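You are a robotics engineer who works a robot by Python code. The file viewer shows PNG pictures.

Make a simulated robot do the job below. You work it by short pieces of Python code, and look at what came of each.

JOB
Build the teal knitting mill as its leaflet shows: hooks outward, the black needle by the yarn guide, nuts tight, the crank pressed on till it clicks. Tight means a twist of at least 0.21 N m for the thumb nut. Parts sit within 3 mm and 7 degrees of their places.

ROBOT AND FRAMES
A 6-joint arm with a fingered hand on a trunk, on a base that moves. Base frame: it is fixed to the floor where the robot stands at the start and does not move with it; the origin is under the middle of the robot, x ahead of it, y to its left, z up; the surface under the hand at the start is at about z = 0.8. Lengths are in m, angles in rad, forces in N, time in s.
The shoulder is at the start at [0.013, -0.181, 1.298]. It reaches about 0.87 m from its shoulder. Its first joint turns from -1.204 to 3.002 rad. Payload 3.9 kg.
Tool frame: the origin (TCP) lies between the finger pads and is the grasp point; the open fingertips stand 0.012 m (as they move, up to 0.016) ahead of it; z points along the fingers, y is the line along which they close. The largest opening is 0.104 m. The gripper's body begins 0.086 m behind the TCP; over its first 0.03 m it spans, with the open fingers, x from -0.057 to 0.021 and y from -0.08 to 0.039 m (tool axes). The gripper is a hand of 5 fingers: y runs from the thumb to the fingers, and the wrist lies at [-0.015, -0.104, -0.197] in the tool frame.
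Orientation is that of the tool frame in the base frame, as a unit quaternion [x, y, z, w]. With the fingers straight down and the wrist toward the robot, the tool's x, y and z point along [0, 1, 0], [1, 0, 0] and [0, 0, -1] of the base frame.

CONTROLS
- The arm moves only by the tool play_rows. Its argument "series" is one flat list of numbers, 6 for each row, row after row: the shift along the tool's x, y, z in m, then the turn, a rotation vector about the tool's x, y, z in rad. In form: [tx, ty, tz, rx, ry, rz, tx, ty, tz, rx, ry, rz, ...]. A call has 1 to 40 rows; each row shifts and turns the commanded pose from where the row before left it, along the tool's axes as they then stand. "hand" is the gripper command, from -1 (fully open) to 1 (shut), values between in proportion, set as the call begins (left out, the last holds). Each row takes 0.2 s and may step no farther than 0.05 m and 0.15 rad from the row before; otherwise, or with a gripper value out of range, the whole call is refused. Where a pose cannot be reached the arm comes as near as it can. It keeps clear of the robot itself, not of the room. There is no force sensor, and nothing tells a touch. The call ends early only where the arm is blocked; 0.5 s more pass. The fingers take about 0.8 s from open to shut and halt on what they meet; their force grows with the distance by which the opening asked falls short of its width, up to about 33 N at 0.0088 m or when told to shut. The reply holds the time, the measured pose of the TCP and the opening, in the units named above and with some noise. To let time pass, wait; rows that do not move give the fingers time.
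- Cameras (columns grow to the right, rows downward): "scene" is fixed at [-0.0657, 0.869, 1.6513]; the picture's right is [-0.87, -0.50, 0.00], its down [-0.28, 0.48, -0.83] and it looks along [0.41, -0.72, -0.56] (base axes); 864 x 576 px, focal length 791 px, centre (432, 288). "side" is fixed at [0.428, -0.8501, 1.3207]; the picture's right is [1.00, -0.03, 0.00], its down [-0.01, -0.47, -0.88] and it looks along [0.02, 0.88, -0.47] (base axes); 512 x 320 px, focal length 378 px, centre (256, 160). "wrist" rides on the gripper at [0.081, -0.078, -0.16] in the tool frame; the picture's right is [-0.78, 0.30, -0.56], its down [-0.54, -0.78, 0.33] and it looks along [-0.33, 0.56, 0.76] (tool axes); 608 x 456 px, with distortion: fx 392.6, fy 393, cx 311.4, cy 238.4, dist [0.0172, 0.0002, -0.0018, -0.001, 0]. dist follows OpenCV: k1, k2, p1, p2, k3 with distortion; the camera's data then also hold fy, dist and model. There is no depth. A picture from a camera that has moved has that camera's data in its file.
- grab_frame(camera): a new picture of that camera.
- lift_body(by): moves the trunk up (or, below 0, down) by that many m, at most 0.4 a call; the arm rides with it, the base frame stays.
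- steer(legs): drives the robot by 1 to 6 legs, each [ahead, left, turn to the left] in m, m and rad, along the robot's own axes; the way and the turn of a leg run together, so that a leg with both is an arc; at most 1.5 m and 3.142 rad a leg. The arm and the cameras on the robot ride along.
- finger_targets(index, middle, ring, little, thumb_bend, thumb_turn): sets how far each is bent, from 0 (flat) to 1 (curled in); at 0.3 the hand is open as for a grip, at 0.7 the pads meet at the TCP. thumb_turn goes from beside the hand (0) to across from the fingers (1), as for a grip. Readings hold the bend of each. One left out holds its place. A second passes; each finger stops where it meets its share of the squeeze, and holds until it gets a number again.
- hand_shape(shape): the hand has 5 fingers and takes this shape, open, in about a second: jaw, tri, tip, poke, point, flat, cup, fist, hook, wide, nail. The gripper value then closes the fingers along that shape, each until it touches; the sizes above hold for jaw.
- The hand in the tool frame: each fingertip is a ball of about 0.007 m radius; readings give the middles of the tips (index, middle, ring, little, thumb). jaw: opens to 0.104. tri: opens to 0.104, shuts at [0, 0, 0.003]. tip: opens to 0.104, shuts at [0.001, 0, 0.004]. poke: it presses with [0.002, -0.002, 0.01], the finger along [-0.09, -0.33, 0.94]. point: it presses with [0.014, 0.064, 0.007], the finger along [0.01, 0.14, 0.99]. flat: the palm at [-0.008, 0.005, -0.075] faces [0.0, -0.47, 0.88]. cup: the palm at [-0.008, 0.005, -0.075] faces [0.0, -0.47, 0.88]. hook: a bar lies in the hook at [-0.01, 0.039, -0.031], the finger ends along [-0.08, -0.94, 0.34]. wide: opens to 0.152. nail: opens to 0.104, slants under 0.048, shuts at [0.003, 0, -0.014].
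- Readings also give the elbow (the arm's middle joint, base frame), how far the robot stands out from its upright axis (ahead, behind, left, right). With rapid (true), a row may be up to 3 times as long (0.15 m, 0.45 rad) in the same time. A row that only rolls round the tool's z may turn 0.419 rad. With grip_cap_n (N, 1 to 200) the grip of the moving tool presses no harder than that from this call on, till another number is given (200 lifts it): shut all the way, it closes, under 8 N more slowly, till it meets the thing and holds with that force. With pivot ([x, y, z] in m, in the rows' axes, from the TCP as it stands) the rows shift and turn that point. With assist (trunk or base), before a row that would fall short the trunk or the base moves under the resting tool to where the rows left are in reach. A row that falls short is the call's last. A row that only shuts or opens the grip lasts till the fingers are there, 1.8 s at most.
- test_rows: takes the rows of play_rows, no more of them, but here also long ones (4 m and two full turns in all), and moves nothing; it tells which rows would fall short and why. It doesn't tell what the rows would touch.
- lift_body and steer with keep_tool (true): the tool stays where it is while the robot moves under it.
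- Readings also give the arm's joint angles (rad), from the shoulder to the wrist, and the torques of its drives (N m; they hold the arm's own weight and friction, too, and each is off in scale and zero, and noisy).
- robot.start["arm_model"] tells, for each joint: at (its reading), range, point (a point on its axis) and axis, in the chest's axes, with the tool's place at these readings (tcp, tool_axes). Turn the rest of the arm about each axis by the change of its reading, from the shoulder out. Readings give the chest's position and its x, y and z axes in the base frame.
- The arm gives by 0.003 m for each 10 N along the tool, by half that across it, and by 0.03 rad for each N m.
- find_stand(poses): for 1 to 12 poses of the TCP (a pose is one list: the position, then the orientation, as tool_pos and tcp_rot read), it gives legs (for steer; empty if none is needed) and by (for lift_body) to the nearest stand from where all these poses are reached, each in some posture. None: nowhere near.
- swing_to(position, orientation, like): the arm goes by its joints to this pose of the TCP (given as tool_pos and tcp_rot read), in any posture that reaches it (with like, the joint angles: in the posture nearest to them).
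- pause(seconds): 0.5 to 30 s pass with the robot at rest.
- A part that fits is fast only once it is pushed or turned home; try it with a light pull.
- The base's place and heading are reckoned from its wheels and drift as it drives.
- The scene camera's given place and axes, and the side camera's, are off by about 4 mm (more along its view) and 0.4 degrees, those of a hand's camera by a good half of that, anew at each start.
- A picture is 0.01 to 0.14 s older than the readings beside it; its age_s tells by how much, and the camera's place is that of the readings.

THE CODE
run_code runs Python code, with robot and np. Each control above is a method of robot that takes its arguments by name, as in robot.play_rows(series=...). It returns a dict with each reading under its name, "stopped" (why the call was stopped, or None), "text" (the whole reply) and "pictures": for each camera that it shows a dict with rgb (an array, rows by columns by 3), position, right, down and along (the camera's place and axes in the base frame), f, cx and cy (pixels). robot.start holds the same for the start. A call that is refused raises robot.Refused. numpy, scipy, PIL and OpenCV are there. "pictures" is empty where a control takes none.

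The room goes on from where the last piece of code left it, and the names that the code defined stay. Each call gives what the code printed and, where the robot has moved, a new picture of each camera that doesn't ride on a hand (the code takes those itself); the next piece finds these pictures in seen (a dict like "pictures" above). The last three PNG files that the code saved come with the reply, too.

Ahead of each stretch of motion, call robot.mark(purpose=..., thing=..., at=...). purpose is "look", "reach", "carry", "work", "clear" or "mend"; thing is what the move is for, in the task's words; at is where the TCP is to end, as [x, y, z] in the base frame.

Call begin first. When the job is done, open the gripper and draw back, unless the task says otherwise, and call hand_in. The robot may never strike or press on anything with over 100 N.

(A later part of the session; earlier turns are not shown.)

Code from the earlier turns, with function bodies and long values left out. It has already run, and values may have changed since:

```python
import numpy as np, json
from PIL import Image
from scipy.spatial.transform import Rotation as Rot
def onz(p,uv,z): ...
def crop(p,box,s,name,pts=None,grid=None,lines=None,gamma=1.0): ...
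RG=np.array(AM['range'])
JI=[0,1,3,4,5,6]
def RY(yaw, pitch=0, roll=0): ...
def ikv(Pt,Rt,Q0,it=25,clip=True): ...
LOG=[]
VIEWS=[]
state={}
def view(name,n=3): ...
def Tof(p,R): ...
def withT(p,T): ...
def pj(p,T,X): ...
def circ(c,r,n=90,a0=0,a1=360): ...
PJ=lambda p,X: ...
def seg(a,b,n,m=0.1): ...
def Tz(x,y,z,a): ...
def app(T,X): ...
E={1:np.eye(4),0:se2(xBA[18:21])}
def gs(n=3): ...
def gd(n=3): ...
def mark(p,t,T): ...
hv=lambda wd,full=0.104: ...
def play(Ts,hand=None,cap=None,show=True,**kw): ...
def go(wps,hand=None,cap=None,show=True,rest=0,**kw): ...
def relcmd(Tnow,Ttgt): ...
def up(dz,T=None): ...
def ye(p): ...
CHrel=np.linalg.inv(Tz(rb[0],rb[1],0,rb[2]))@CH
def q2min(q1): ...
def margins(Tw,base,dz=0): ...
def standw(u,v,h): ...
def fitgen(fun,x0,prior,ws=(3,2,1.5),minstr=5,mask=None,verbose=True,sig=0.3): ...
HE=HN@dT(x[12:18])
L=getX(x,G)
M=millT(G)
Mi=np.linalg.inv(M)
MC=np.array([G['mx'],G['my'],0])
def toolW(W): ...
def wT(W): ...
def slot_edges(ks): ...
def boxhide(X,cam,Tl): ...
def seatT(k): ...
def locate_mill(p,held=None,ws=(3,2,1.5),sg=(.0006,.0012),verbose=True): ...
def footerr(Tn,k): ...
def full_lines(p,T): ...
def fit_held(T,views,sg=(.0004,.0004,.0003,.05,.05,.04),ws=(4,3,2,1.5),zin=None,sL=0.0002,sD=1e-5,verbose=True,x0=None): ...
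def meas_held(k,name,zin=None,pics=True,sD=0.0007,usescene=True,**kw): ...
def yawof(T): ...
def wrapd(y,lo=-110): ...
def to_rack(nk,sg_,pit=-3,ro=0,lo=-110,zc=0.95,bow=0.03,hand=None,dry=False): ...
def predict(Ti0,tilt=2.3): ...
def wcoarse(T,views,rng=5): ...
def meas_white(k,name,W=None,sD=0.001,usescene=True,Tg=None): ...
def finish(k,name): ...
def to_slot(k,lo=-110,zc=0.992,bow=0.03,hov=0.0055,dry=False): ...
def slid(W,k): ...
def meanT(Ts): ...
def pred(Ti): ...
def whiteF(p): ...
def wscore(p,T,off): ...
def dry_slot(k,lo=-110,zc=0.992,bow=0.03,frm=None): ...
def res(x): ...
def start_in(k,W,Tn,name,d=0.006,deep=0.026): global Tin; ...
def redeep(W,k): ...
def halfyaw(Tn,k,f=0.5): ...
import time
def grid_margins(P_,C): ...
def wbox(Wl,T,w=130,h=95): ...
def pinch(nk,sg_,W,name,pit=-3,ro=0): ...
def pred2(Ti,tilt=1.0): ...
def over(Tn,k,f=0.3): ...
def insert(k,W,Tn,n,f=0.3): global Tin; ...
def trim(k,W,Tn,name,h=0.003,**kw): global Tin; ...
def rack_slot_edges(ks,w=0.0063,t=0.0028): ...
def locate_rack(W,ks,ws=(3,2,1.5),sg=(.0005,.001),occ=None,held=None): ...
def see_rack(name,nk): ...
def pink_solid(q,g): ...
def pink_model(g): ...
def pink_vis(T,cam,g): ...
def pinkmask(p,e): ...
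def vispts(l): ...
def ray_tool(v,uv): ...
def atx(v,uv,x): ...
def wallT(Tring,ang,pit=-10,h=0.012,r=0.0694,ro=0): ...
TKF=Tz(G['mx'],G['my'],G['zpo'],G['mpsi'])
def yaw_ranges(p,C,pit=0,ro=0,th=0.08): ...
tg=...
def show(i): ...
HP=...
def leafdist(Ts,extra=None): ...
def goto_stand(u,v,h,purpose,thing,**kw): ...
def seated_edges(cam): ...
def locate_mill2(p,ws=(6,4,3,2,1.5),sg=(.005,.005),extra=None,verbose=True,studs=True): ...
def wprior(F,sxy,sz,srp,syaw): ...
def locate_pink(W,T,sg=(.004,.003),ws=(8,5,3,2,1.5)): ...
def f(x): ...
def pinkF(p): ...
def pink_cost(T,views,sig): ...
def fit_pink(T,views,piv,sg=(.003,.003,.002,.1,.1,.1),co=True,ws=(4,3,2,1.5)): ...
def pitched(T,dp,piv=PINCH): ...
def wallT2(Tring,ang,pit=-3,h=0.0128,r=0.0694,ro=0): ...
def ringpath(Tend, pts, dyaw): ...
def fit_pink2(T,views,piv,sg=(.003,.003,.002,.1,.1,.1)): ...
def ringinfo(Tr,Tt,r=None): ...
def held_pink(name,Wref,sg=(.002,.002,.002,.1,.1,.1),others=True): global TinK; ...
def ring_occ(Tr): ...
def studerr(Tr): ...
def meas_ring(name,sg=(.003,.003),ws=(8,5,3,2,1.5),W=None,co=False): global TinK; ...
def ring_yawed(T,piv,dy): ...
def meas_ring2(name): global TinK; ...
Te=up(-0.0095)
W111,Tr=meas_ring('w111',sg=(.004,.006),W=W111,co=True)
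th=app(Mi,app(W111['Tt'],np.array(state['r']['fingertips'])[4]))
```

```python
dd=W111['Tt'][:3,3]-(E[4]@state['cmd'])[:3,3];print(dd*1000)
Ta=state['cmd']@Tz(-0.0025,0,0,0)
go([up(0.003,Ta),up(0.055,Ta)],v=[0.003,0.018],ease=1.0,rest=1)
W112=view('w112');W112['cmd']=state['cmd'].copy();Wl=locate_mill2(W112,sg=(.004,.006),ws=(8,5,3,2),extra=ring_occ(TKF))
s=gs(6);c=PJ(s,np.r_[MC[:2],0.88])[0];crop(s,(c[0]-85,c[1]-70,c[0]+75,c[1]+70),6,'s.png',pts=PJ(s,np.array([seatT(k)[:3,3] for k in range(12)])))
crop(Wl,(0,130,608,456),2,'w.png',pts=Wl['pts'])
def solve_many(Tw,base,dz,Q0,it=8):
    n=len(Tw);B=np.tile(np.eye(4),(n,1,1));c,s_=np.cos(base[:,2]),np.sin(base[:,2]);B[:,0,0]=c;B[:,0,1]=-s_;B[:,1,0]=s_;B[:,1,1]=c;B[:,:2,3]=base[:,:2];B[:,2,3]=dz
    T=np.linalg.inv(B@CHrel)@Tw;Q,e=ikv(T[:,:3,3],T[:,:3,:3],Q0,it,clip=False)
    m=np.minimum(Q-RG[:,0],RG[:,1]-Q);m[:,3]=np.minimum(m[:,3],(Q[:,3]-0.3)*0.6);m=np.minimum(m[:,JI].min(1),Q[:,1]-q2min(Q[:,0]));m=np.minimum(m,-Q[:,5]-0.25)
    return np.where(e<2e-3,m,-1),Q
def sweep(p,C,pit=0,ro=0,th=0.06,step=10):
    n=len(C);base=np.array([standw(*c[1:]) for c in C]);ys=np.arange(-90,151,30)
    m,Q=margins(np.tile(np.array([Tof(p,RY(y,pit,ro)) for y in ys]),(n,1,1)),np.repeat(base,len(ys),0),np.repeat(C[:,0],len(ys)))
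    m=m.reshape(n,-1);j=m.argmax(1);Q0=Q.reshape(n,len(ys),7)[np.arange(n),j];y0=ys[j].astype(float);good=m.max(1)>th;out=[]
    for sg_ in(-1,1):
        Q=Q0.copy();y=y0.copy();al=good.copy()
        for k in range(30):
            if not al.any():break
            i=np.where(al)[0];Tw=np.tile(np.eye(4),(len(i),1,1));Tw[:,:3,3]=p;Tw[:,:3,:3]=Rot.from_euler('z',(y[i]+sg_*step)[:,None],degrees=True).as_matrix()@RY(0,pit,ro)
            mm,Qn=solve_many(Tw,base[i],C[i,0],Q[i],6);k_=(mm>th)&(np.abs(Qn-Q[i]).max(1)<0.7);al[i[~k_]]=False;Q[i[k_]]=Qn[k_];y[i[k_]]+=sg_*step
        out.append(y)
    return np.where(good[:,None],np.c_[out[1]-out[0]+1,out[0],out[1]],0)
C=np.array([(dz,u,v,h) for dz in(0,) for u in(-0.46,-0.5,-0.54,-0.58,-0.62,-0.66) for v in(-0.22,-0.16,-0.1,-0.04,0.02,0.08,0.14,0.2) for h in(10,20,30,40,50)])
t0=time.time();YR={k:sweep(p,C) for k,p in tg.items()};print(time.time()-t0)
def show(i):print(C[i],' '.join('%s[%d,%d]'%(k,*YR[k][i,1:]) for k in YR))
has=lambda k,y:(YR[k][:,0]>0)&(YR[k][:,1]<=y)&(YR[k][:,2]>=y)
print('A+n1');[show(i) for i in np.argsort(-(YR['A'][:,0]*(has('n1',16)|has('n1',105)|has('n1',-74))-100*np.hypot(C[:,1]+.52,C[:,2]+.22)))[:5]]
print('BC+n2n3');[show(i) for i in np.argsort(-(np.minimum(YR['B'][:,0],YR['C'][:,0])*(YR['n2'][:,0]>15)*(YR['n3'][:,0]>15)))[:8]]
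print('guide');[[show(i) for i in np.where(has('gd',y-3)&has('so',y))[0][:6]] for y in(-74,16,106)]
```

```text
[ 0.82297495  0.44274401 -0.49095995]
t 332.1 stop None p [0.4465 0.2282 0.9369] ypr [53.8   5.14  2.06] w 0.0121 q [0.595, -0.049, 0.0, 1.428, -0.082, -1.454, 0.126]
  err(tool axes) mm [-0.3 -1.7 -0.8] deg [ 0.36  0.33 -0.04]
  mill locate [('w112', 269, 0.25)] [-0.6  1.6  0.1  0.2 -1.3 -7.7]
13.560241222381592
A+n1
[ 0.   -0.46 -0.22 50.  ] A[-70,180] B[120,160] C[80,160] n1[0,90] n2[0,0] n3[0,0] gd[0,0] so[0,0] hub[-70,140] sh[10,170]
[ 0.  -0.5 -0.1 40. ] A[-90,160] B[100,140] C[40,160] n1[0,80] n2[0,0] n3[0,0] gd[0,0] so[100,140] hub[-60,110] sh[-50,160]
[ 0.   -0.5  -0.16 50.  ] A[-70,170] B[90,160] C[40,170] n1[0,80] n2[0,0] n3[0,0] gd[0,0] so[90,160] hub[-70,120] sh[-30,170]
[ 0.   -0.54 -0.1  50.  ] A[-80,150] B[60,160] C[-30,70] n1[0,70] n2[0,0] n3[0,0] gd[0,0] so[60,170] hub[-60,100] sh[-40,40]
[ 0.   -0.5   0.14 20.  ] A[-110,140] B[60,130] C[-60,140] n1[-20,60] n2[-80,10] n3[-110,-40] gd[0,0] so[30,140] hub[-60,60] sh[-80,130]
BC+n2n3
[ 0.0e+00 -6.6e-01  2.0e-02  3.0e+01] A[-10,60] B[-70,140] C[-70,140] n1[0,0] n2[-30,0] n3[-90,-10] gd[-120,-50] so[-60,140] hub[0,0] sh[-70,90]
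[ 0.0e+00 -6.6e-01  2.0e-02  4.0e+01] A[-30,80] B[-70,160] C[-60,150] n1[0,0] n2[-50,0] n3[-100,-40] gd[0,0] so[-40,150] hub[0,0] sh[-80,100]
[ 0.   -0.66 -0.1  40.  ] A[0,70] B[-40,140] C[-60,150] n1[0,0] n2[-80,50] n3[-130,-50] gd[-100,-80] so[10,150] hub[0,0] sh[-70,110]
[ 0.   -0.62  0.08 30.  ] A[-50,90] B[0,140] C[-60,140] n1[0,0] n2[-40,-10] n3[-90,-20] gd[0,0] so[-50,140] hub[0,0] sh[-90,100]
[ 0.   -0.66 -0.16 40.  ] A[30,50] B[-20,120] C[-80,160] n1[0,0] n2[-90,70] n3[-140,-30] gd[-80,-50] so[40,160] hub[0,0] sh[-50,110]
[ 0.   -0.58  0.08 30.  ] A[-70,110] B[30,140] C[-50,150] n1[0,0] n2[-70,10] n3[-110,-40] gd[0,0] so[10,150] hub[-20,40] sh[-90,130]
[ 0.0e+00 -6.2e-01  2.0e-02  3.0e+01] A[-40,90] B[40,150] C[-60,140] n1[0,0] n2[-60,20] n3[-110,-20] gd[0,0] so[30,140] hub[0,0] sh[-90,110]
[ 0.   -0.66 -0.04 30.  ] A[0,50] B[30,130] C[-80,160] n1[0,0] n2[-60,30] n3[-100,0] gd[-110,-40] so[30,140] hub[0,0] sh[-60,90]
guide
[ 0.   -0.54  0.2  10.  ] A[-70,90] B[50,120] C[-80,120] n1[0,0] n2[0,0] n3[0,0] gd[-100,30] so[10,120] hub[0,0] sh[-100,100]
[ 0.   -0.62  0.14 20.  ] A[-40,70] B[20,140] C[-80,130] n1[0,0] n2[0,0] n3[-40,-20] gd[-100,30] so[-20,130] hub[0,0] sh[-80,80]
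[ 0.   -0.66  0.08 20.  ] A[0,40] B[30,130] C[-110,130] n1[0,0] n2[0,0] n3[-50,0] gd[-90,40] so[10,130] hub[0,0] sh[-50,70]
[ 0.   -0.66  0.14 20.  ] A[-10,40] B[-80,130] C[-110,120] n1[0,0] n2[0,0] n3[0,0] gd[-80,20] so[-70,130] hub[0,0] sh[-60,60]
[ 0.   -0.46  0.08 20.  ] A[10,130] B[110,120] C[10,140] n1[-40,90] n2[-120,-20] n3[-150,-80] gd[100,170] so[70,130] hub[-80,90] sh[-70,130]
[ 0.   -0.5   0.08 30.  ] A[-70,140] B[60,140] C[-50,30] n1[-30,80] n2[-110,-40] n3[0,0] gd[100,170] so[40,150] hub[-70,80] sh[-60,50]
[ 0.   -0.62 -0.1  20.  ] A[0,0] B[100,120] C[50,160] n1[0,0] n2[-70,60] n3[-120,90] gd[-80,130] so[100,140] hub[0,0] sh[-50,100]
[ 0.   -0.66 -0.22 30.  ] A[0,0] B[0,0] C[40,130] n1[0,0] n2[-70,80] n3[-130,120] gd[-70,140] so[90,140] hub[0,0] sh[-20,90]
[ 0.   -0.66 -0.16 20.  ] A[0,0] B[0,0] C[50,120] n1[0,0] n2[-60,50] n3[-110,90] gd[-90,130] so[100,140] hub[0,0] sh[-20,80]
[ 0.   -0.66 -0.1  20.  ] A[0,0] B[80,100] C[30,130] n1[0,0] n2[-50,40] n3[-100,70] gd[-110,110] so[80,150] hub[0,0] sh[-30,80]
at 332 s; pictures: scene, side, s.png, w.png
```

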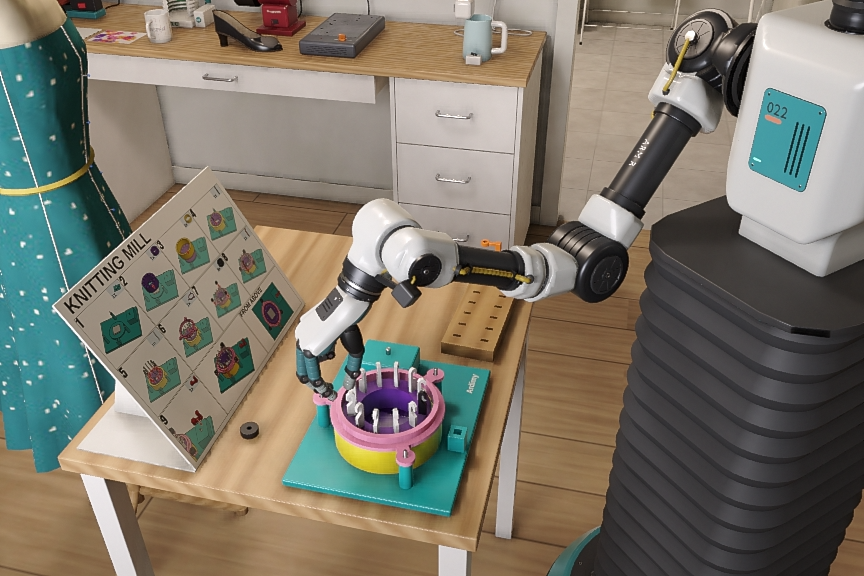

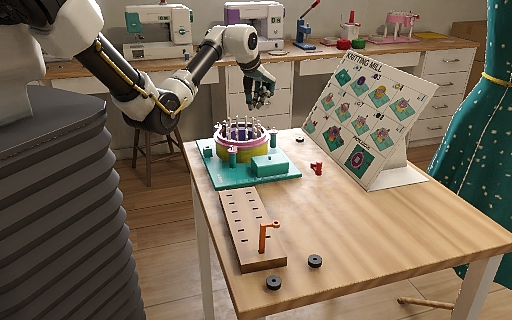

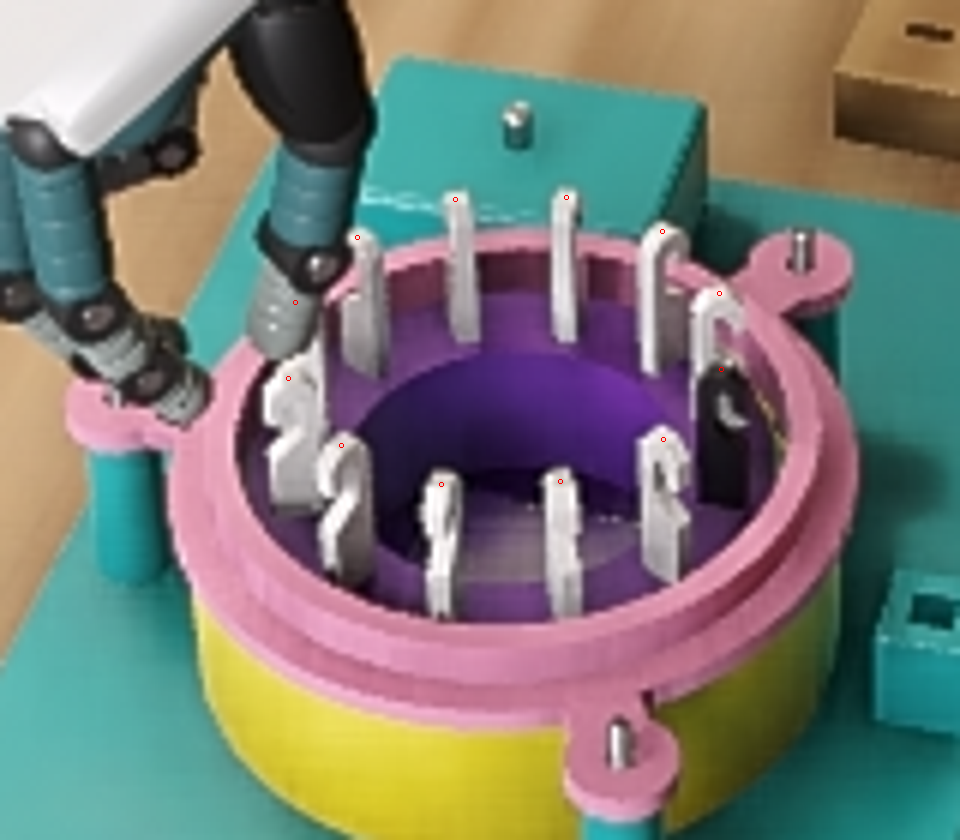

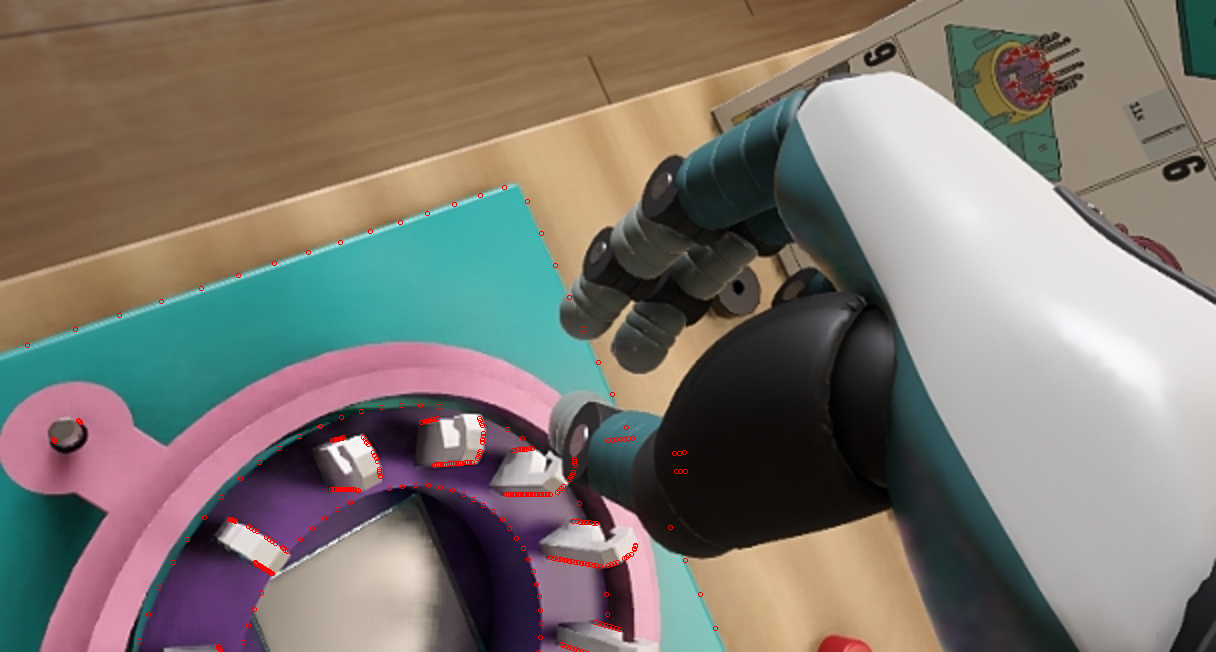

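```python
V={v['name']:v for v in VIEWS}
ims=[]
for n,k in(('w42','nut2'),('w42','nut3'),('w96','nut1')):
    v=V[n];u=pj(v,wT(v),L[k])[0];ims.append(crop(v,(u[0]-32,u[1]-32,u[0]+32,u[1]+32),9,'x.png',gamma=0.55,grid=10))
im=Image.new('RGB',(576*3,576));[im.paste(a,(576*i,0)) for i,a in enumerate(ims)];im.save('x.png')
C=np.array([(0,u,v,h) for u in(-0.62,-0.64,-0.66,-0.68) for v in(-0.08,-0.05,-0.02,0.01,0.04) for h in(28,32,36,40)])
YR={k:sweep(p,C) for k,p in tg.items() if k in('B','C','n2','n3','gd','so')}
[show(i) for i in np.argsort(-(np.minimum(YR['B'][:,0],YR['C'][:,0])+0.3*np.minimum(YR['n2'][:,0],80))*(YR['n2'][:,0]>35)*(YR['n3'][:,0]>35))[:8]]
```

```text
[ 0.0e+00 -6.6e-01 -2.0e-02  3.6e+01] B[-70,150] C[-60,150] n2[-60,20] n3[-100,-20] gd[0,0] so[-50,140]
[ 0.   -0.66 -0.05 40.  ] B[-60,150] C[-60,150] n2[-70,30] n3[-110,-50] gd[90,110] so[-50,150]
[ 0.0e+00 -6.6e-01  1.0e-02  4.0e+01] B[-90,160] C[-60,150] n2[-50,10] n3[-100,-50] gd[0,0] so[-40,150]
[ 0.0e+00 -6.8e-01 -2.0e-02  4.0e+01] B[-70,140] C[-60,150] n2[-50,10] n3[-100,-30] gd[-130,-80] so[-50,150]
[ 0.   -0.64  0.04 36.  ] B[-70,150] C[-60,150] n2[-50,0] n3[-100,-30] gd[-130,-90] so[-50,150]
[ 0.0e+00 -6.6e-01  1.0e-02  3.2e+01] B[-70,140] C[-70,140] n2[-40,0] n3[-90,-10] gd[-120,-60] so[-60,140]
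[ 0.0e+00 -6.6e-01  1.0e-02  3.6e+01] B[-80,150] C[-60,140] n2[-50,10] n3[-100,-20] gd[0,0] so[-50,140]
[ 0.   -0.64  0.04 32.  ] B[-80,160] C[-60,140] n2[-50,0] n3[-90,-20] gd[0,0] so[-50,140]
at 332 s; pictures: x.png
```

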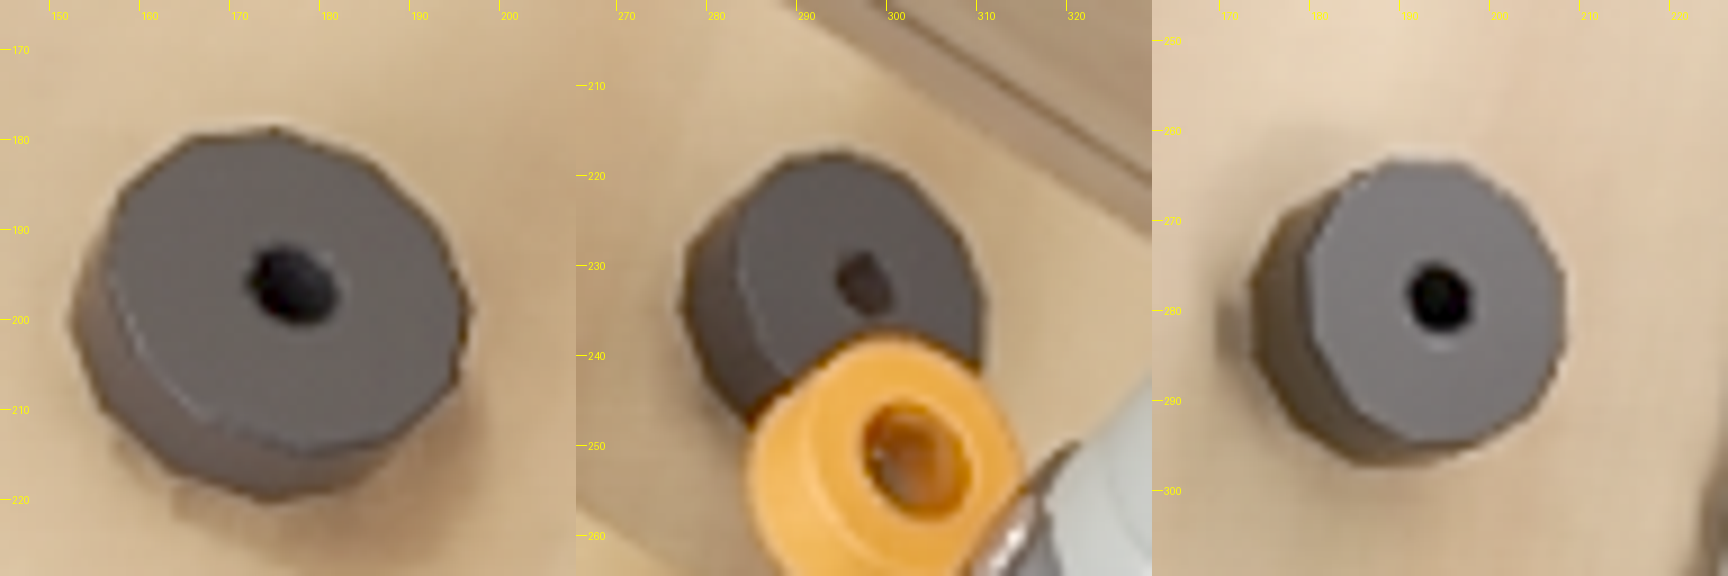

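```python
import inspect
S=gs(5);D=gd(5)
crop(S,(0,0,864,576),1.5,'a.png',grid=50)
crop(D,(0,0,512,320),2.4,'b.png',grid=50)
crop(V['w42'],(0,0,608,456),2,'c.png',grid=50)
```

```text
at 332 s; pictures: a.png, b.png, c.png
```

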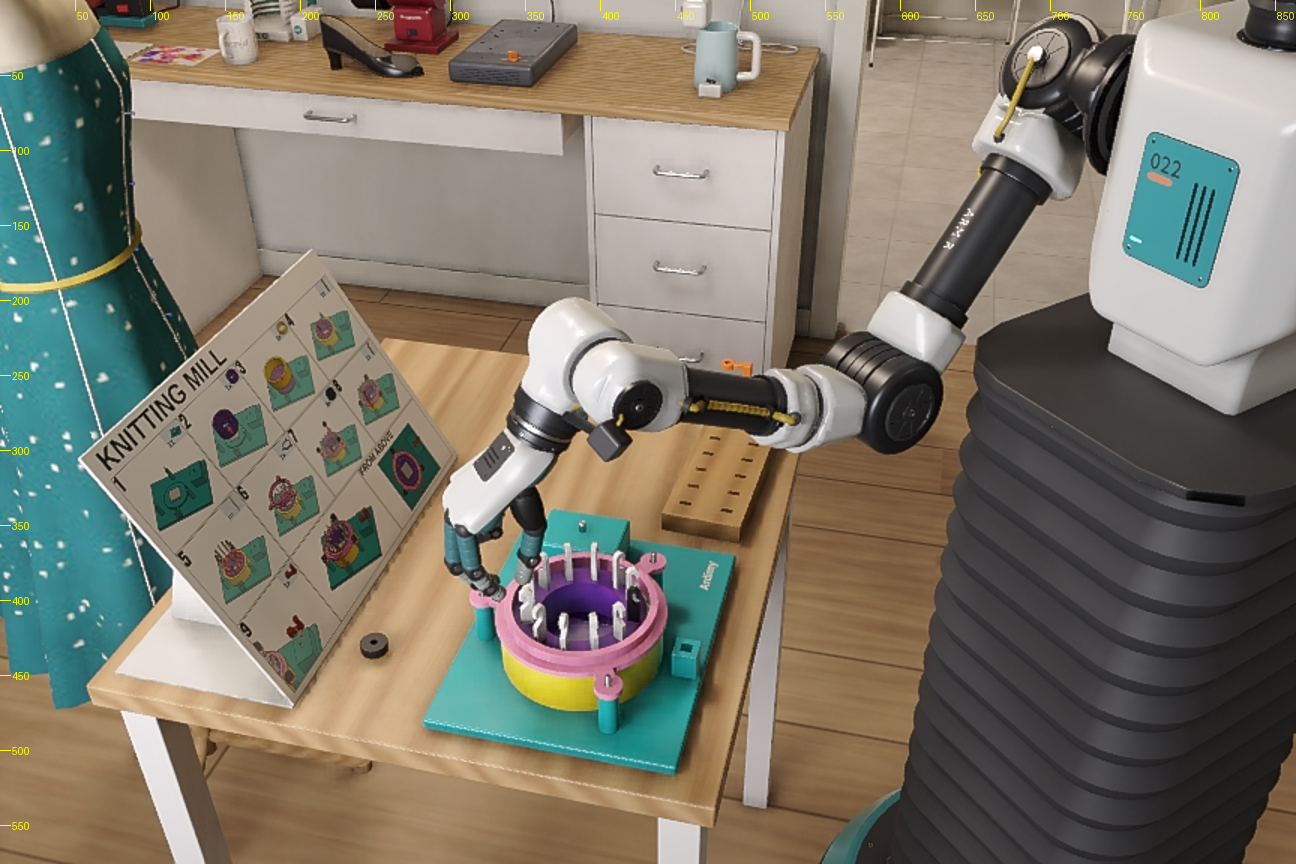

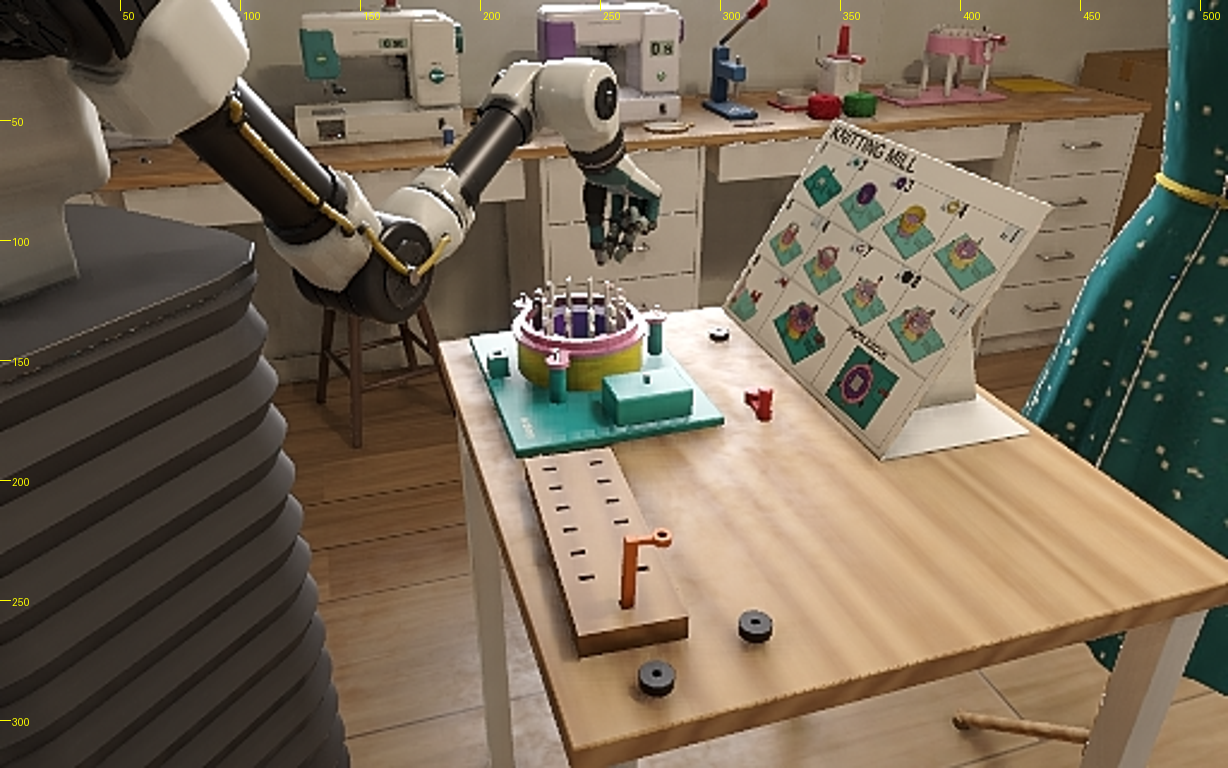

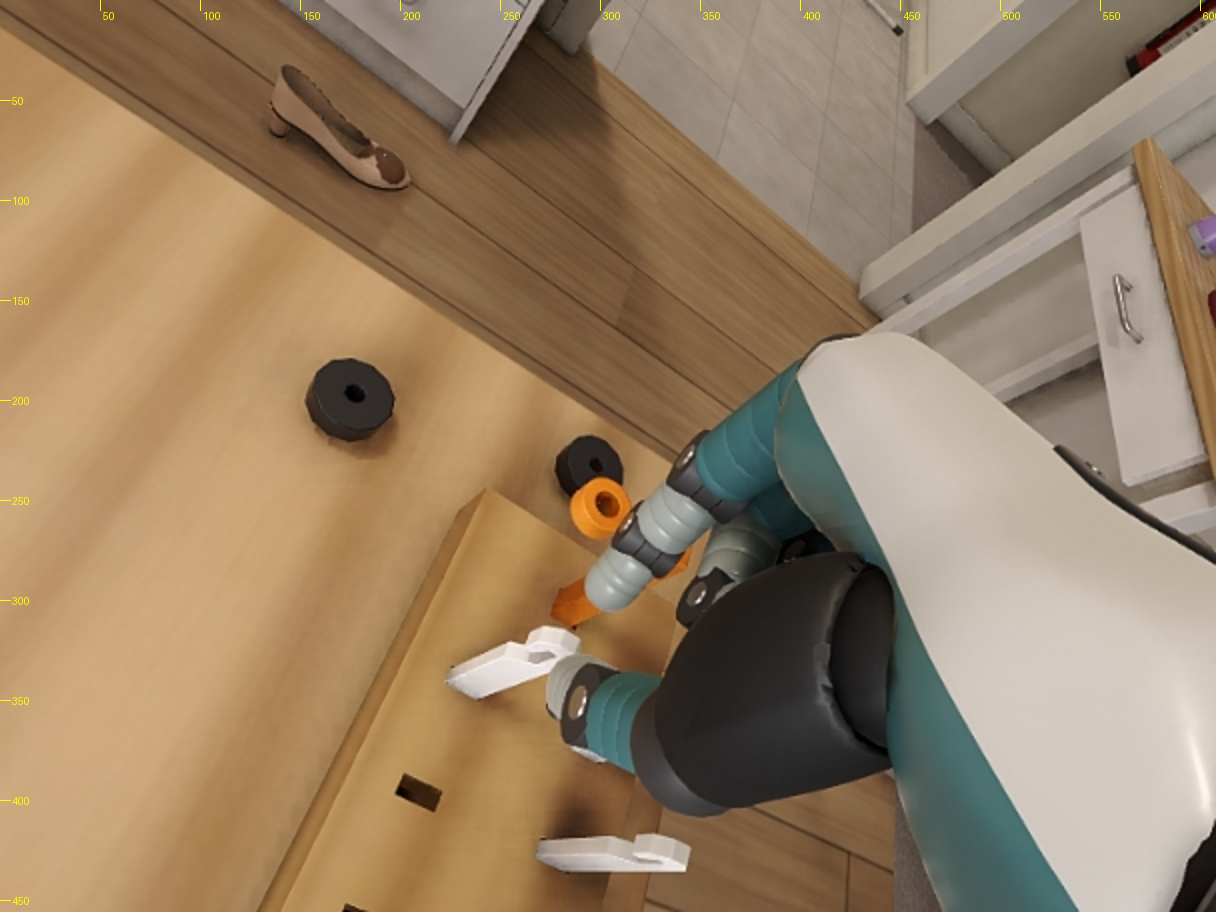

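```python
C0=np.array([[0,-0.52,-0.22,45.]])
for k,p in tg.items(): print(k,np.round(p,3),sweep(p,C0))
W=V['w42'];q=withT(W,wT(W))
uv=PJ(q,L['nut2'])[0];print(uv)
crop(W,(uv[0]-35,uv[1]-35,uv[0]+35,uv[1]+35),12,'a.png',grid=10,gamma=0.5)
W=V['w96'];q=withT(W,wT(W))
uv=PJ(q,L['nut1'])[0];print(uv)
crop(W,(uv[0]-35,uv[1]-35,uv[0]+35,uv[1]+35),12,'b.png',grid=10,gamma=0.5)
V['w113']=view('w113');crop(V['w113'],(0,0,608,456),2,'c.png',grid=50)
```

```text
A [0.506 0.196 0.875] [[171. -40. 130.]]
B [0.338 0.238 0.875] [[ 81. 100. 180.]]
C [0.386 0.071 0.875] [[ 81.  70. 150.]]
n1 [0.598 0.26  0.812] [[0. 0. 0.]]
n2 [ 0.554 -0.301  0.812] [[  61. -100.  -40.]]
n3 [ 0.471 -0.354  0.812] [[0. 0. 0.]]
gd [ 0.452 -0.29   0.87 ] [[0. 0. 0.]]
so [0.311 0.14  0.885] [[ 41. 110. 150.]]
hub [0.616 0.086 0.812] [[131. -30. 100.]]
sh [0.486 0.046 0.865] [[211. -50. 160.]]
[177.20263223 196.97678905]
[194.63841935 277.76838572]
at 332 s; pictures: a.png, b.png, c.png
```

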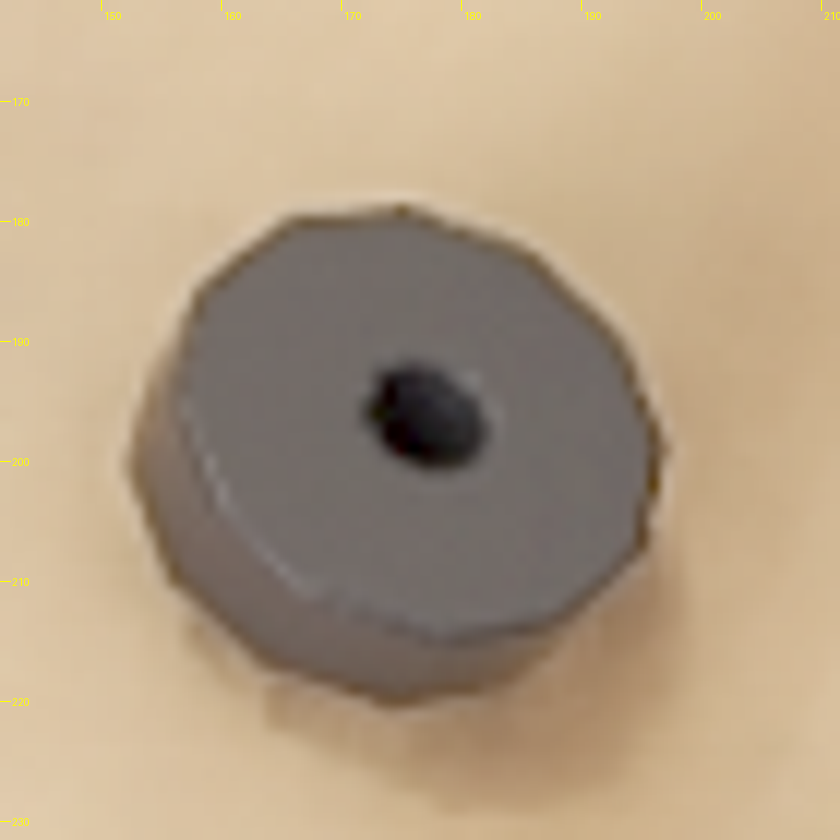

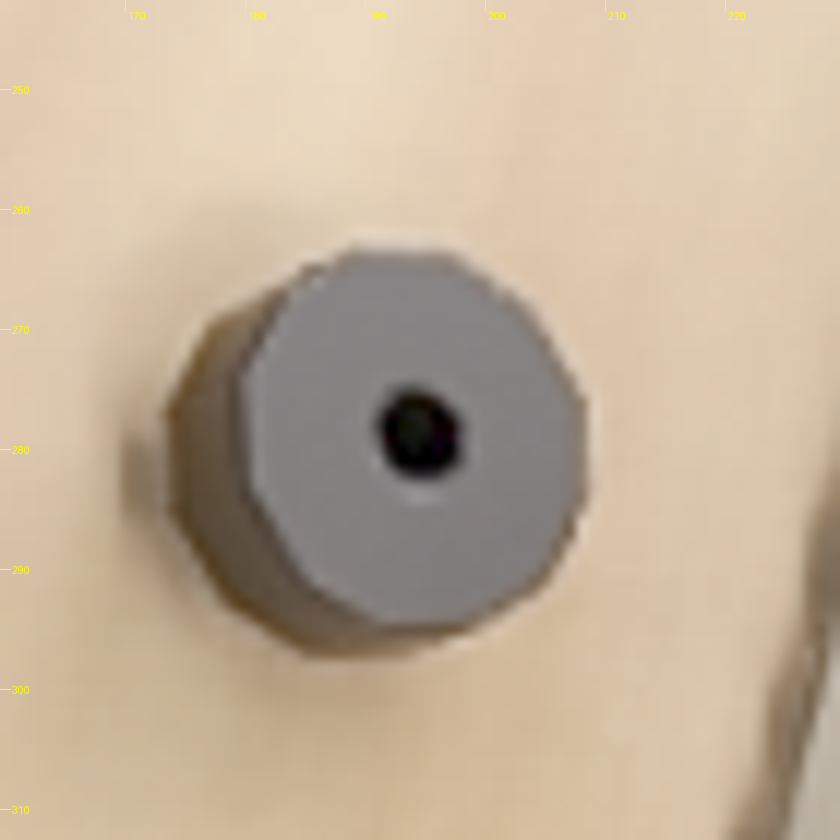

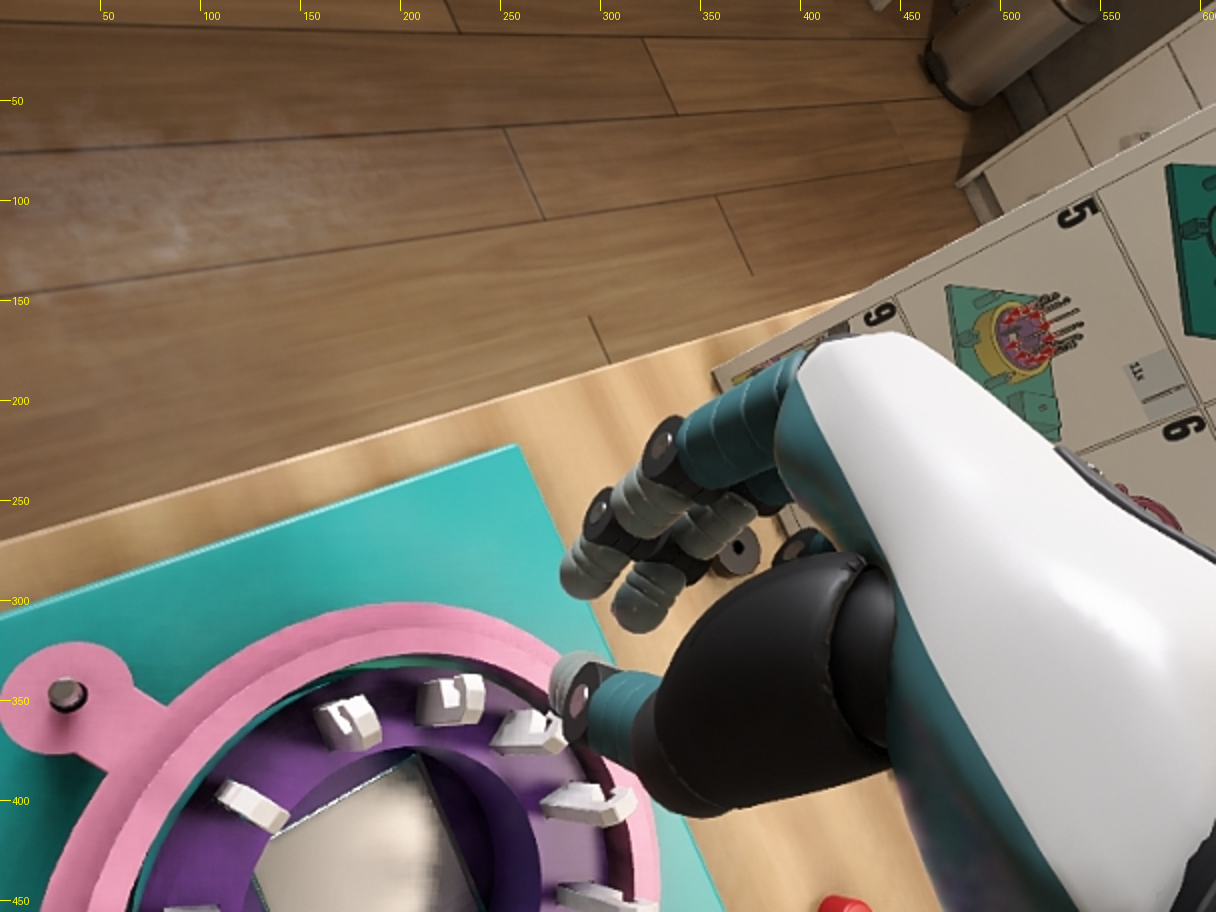

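```python
ZT=0.8012
NUT=dict(R=0.0137,H=0.012,rh=0.0032)
def nut_edges(T,cam,N=None,hole=True,n=4,vis=None):
    """T: pose of the nut (origin at the middle of its bottom face)."""
    N=N or NUT;a=np.radians(np.arange(13)*30);Pb=np.c_[N['R']*np.cos(a),N['R']*np.sin(a),np.zeros(13)];Pt=Pb+[0,0,N['H']]
    c=app(np.linalg.inv(T),cam);es=[];wt=[]
    fr=[np.dot(c[:2]-(Pb[i,:2]+Pb[i+1,:2])/2,Pb[i,:2]+Pb[i+1,:2])>0 for i in range(12)] if vis is None else vis
    for i in range(12):
        es.append(seg(Pt[i],Pt[i+1],n,0.2));wt.append(np.full(n,0.4 if fr[i] else 1.))
        es.append(seg(Pb[i],Pb[i+1],n,0.2));wt.append(np.full(n,1. if fr[i] else 0.))
    if hole:
        es.append(circ((0,0,N['H']),N['rh'],16,0,337.5));wt.append(np.ones(16))
    return es,np.concatenate(wt),fr
def fitnuts(items,free=True,ws=(3,2,1.5),verbose=True):
    """items: list of (views, T0)"""
    pre=[[(p,)+nut_edges(T,np.array(p['position']))[1:] for p in ps] for ps,T in items]
    def par(x):
        N=dict(R=NUT['R']+x[0],H=NUT['H']+x[1],rh=NUT['rh']+x[2])
        return N,[Tz(x[3+3*i],x[4+3*i],0,0)@T@Tz(0,0,0,x[5+3*i]*30) for i,(ps,T) in enumerate(items)]
    def f(x):
        N,Ts=par(x);o=[]
        for T,pr in zip(Ts,pre):
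            for p,wt,fr in pr:
                es=nut_edges(T,np.array(p['position']),N,vis=fr)[0];o.append((p,[PJ(p,app(T,e)) for e in es],wt))
        return o
    sg=np.array([0.002 if free else 1e-5]*3+[0.01,0.01,0.02]*len(items))
    x=fitgen(f,np.zeros(len(sg)),lambda x:x/sg,ws=ws,verbose=verbose)
    N,Ts=par(x);return N,Ts,f(x)
qa=withT(V['w42'],wT(V['w42']));qb=withT(V['w96'],wT(V['w96']))
p2=onz(qa,[(177,196.2)],ZT+0.012)[0];p1=onz(qb,[(194.4,278.5)],ZT+0.012)[0]
v2=onz(qa,[(175,178.6)],ZT+0.012)[0]-p2;v1=onz(qb,[(208.6,276.5)],ZT+0.012)[0]-p1
print(np.linalg.norm(v2),np.linalg.norm(v1))
it=[([qa],Tz(p2[0],p2[1],ZT,np.arctan2(v2[1],v2[0]))),([qb],Tz(p1[0],p1[1],ZT,np.arctan2(v1[1],v1[0])))]
N,Ts,o=fitnuts(it);print(N,[(T[:3,3].round(4),np.degrees(np.arctan2(T[1,0],T[0,0]))%30) for T in Ts])
for (p,uvs,wt),nm in zip(o,'ab'):
    c=uvs[-1].mean(0);crop(p,(c[0]-35,c[1]-35,c[0]+35,c[1]+35),12,nm+'.png',lines=uvs,gamma=0.5)
NT={2:Ts[0],1:Ts[1]}
```

```text
0.013731020982248241 0.01423152492357597
  fit [('w42', 87, 0.1), ('w96', 83, 0.14)]
{'R': np.float64(0.014167588118194175), 'H': np.float64(0.009786208179616496), 'rh': np.float64(0.0033846898280979953)} [(array([ 0.5549, -0.3033,  0.8012]), np.float64(15.055744633311157)), (array([0.5995, 0.261 , 0.8012]), np.float64(22.176872564029175))]
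at 332 s; pictures: a.png, b.png
```

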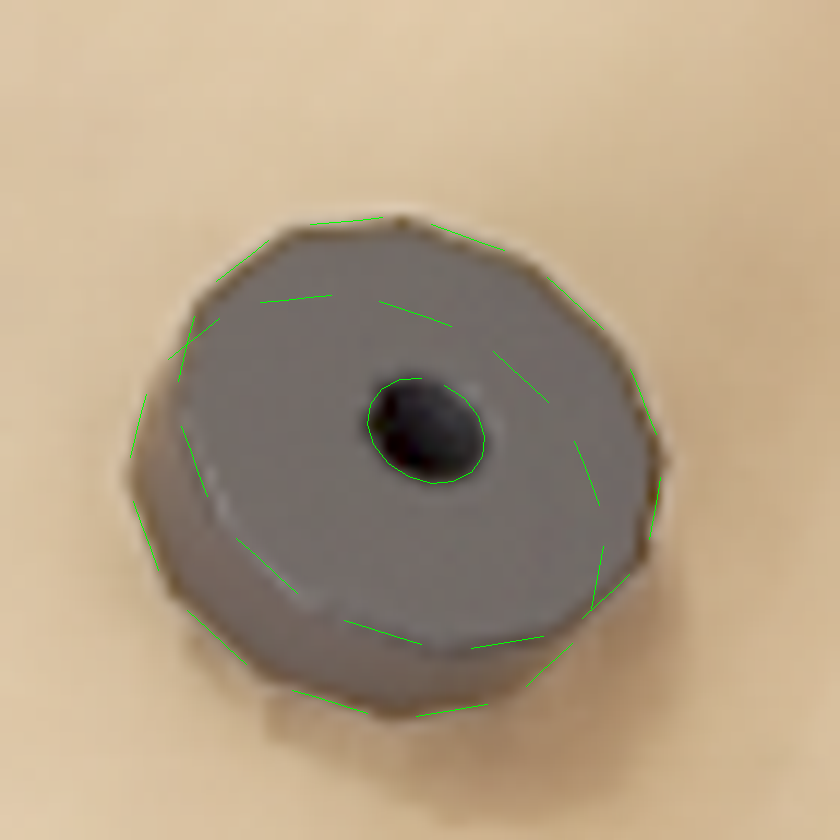

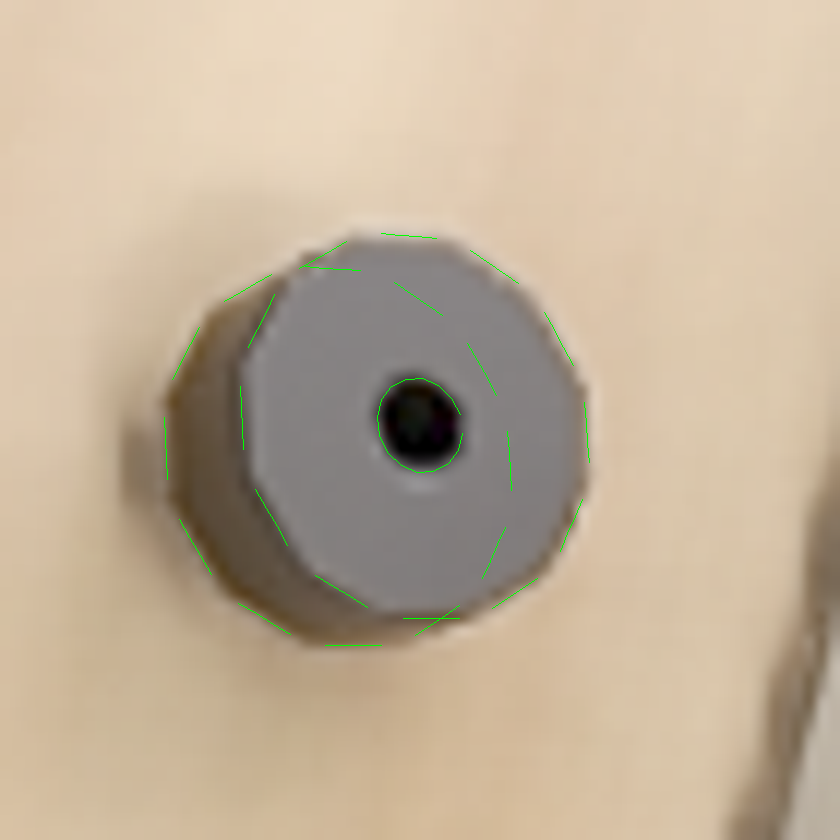

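```python
NUT=dict(R=0.0141,H=0.0099,rh=0.0034)
seen_=set()
for r in LOG:
    if r.get('shape') in('tri','tip'):
        k=(r['shape'],round(r['gripper_width'],3))
        if k in seen_ or (r['shape']=='tip' and not 0.02<k[1]<0.06):continue
        seen_.add(k);f=np.array(r['fingertips']);print(k,r['bend'],f[[0,1,4]].tolist())
print(HP.shape,HP.min(0),HP.max(0))
W=V['w113'];crop(W,(260,150,440,420),5,'a.png',grid=10,gamma=0.7,pts=pj(W,HE,np.array(W['r']['fingertips'])))
ft=app(toolW(W),np.array(W['r']['fingertips']))
c=PJ(D,ft[0])[0];crop(D,(c[0]-35,c[1]-55,c[0]+35,c[1]+15),12,'b.png',pts=PJ(D,ft),gamma=0.7)
c=PJ(S,ft[0])[0];crop(S,(c[0]-45,c[1]-85,c[0]+55,c[1]+15),9,'c.png',pts=PJ(S,ft),gamma=0.7)
```

```text
('tri', 0.096) [0.31, 0.3, 0.92, 0.91, 0.36, 0.98] [[0.0091, 0.0592, 0.003], [-0.0084, 0.0604, 0.0036], [0.0022, -0.0598, 0.0012]]
('tri', 0.041) [0.53, 0.53, 0.95, 0.96, 0.54, 1.0] [[0.0088, 0.0281, 0.0059], [-0.0095, 0.0295, 0.0042], [0.0, -0.029, 0.0033]]
('tri', 0.042) [0.53, 0.53, 0.95, 0.96, 0.54, 1.0] [[0.0077, 0.028, 0.0056], [-0.0095, 0.0295, 0.0042], [0.0001, -0.0301, 0.0034]]
('tri', 0.013) [0.63, 0.67, 1.0, 1.0, 0.62, 1.0] [[0.0061, 0.0143, 0.0042], [-0.0146, 0.0119, 0.0032], [0.0031, -0.0172, 0.0037]]
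('tri', 0.011) [0.66, 0.63, 1.0, 1.0, 0.62, 1.0] [[0.0086, 0.0129, 0.0043], [-0.0036, 0.0165, 0.0037], [-0.0055, -0.0168, 0.0023]]
('tri', 0.012) [0.67, 0.63, 1.0, 1.0, 0.62, 1.0] [[0.0083, 0.0119, 0.0041], [-0.0071, 0.0158, 0.0041], [-0.0055, -0.0168, 0.0023]]
('tri', 0.015) [0.64, 0.64, 1.0, 1.0, 0.62, 1.0] [[0.0082, 0.0141, 0.005], [-0.0079, 0.015, 0.0042], [0.0018, -0.0186, 0.0033]]
('tri', 0.04) [0.54, 0.54, 0.96, 0.96, 0.54, 1.0] [[0.0079, 0.0278, 0.0042], [-0.008, 0.0272, 0.0044], [-0.0003, -0.0285, 0.0032]]
('tri', 0.034) [0.57, 0.57, 0.95, 0.96, 0.57, 1.0] [[0.0095, 0.0246, 0.0043], [-0.0079, 0.0238, 0.0043], [0.0002, -0.025, 0.0031]]
('tri', 0.007) [0.68, 0.68, 0.99, 1.0, 0.67, 1.0] [[0.0091, 0.0094, 0.0035], [-0.0081, 0.0095, 0.0033], [0.0001, -0.0104, 0.0027]]
('tri', 0.006) [0.66, 0.66, 1.0, 1.0, 0.67, 1.0] [[0.0084, 0.0111, 0.0055], [-0.0081, 0.0106, 0.0053], [0.0002, -0.0107, 0.0028]]
('tri', 0.005) [0.67, 0.67, 1.0, 1.0, 0.68, 1.0] [[0.0089, 0.0107, 0.0042], [-0.0083, 0.0098, 0.004], [0.0007, -0.0121, 0.0027]]
('tri', 0.031) [0.59, 0.58, 0.95, 0.97, 0.58, 1.0] [[0.0087, 0.022, 0.0042], [-0.0079, 0.023, 0.0044], [0.0004, -0.0244, 0.0031]]
('tip', 0.026) [0.59, 0.93, 0.95, 0.96, 0.59, 1.0] [[-0.0004, 0.0216, 0.004], [-0.0079, -0.0043, -0.0475], [-0.0005, -0.0209, 0.0029]]
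('tri', 0.099) [0.31, 0.34, 0.95, 0.96, 0.3, 0.97] [[0.0078, 0.0574, 0.0031], [-0.0094, 0.053, 0.0044], [0.0005, -0.058, 0.0022]]
('tri', 0.026) [0.6, 0.6, 0.95, 0.96, 0.6, 1.0] [[0.0083, 0.0204, 0.004], [-0.0094, 0.0206, 0.0043], [-0.0002, -0.0202, 0.003]]
('tri', 0.0) [0.7, 0.7, 0.98, 0.99, 0.69, 1.0] [[0.0096, 0.0049, 0.0039], [-0.0082, 0.005, 0.0037], [0.0, -0.0088, 0.0033]]
(10, 3) [-0.058 -0.104 -0.197] [0.105 0.045 0.012]
at 332 s; pictures: a.png, b.png, c.png
```

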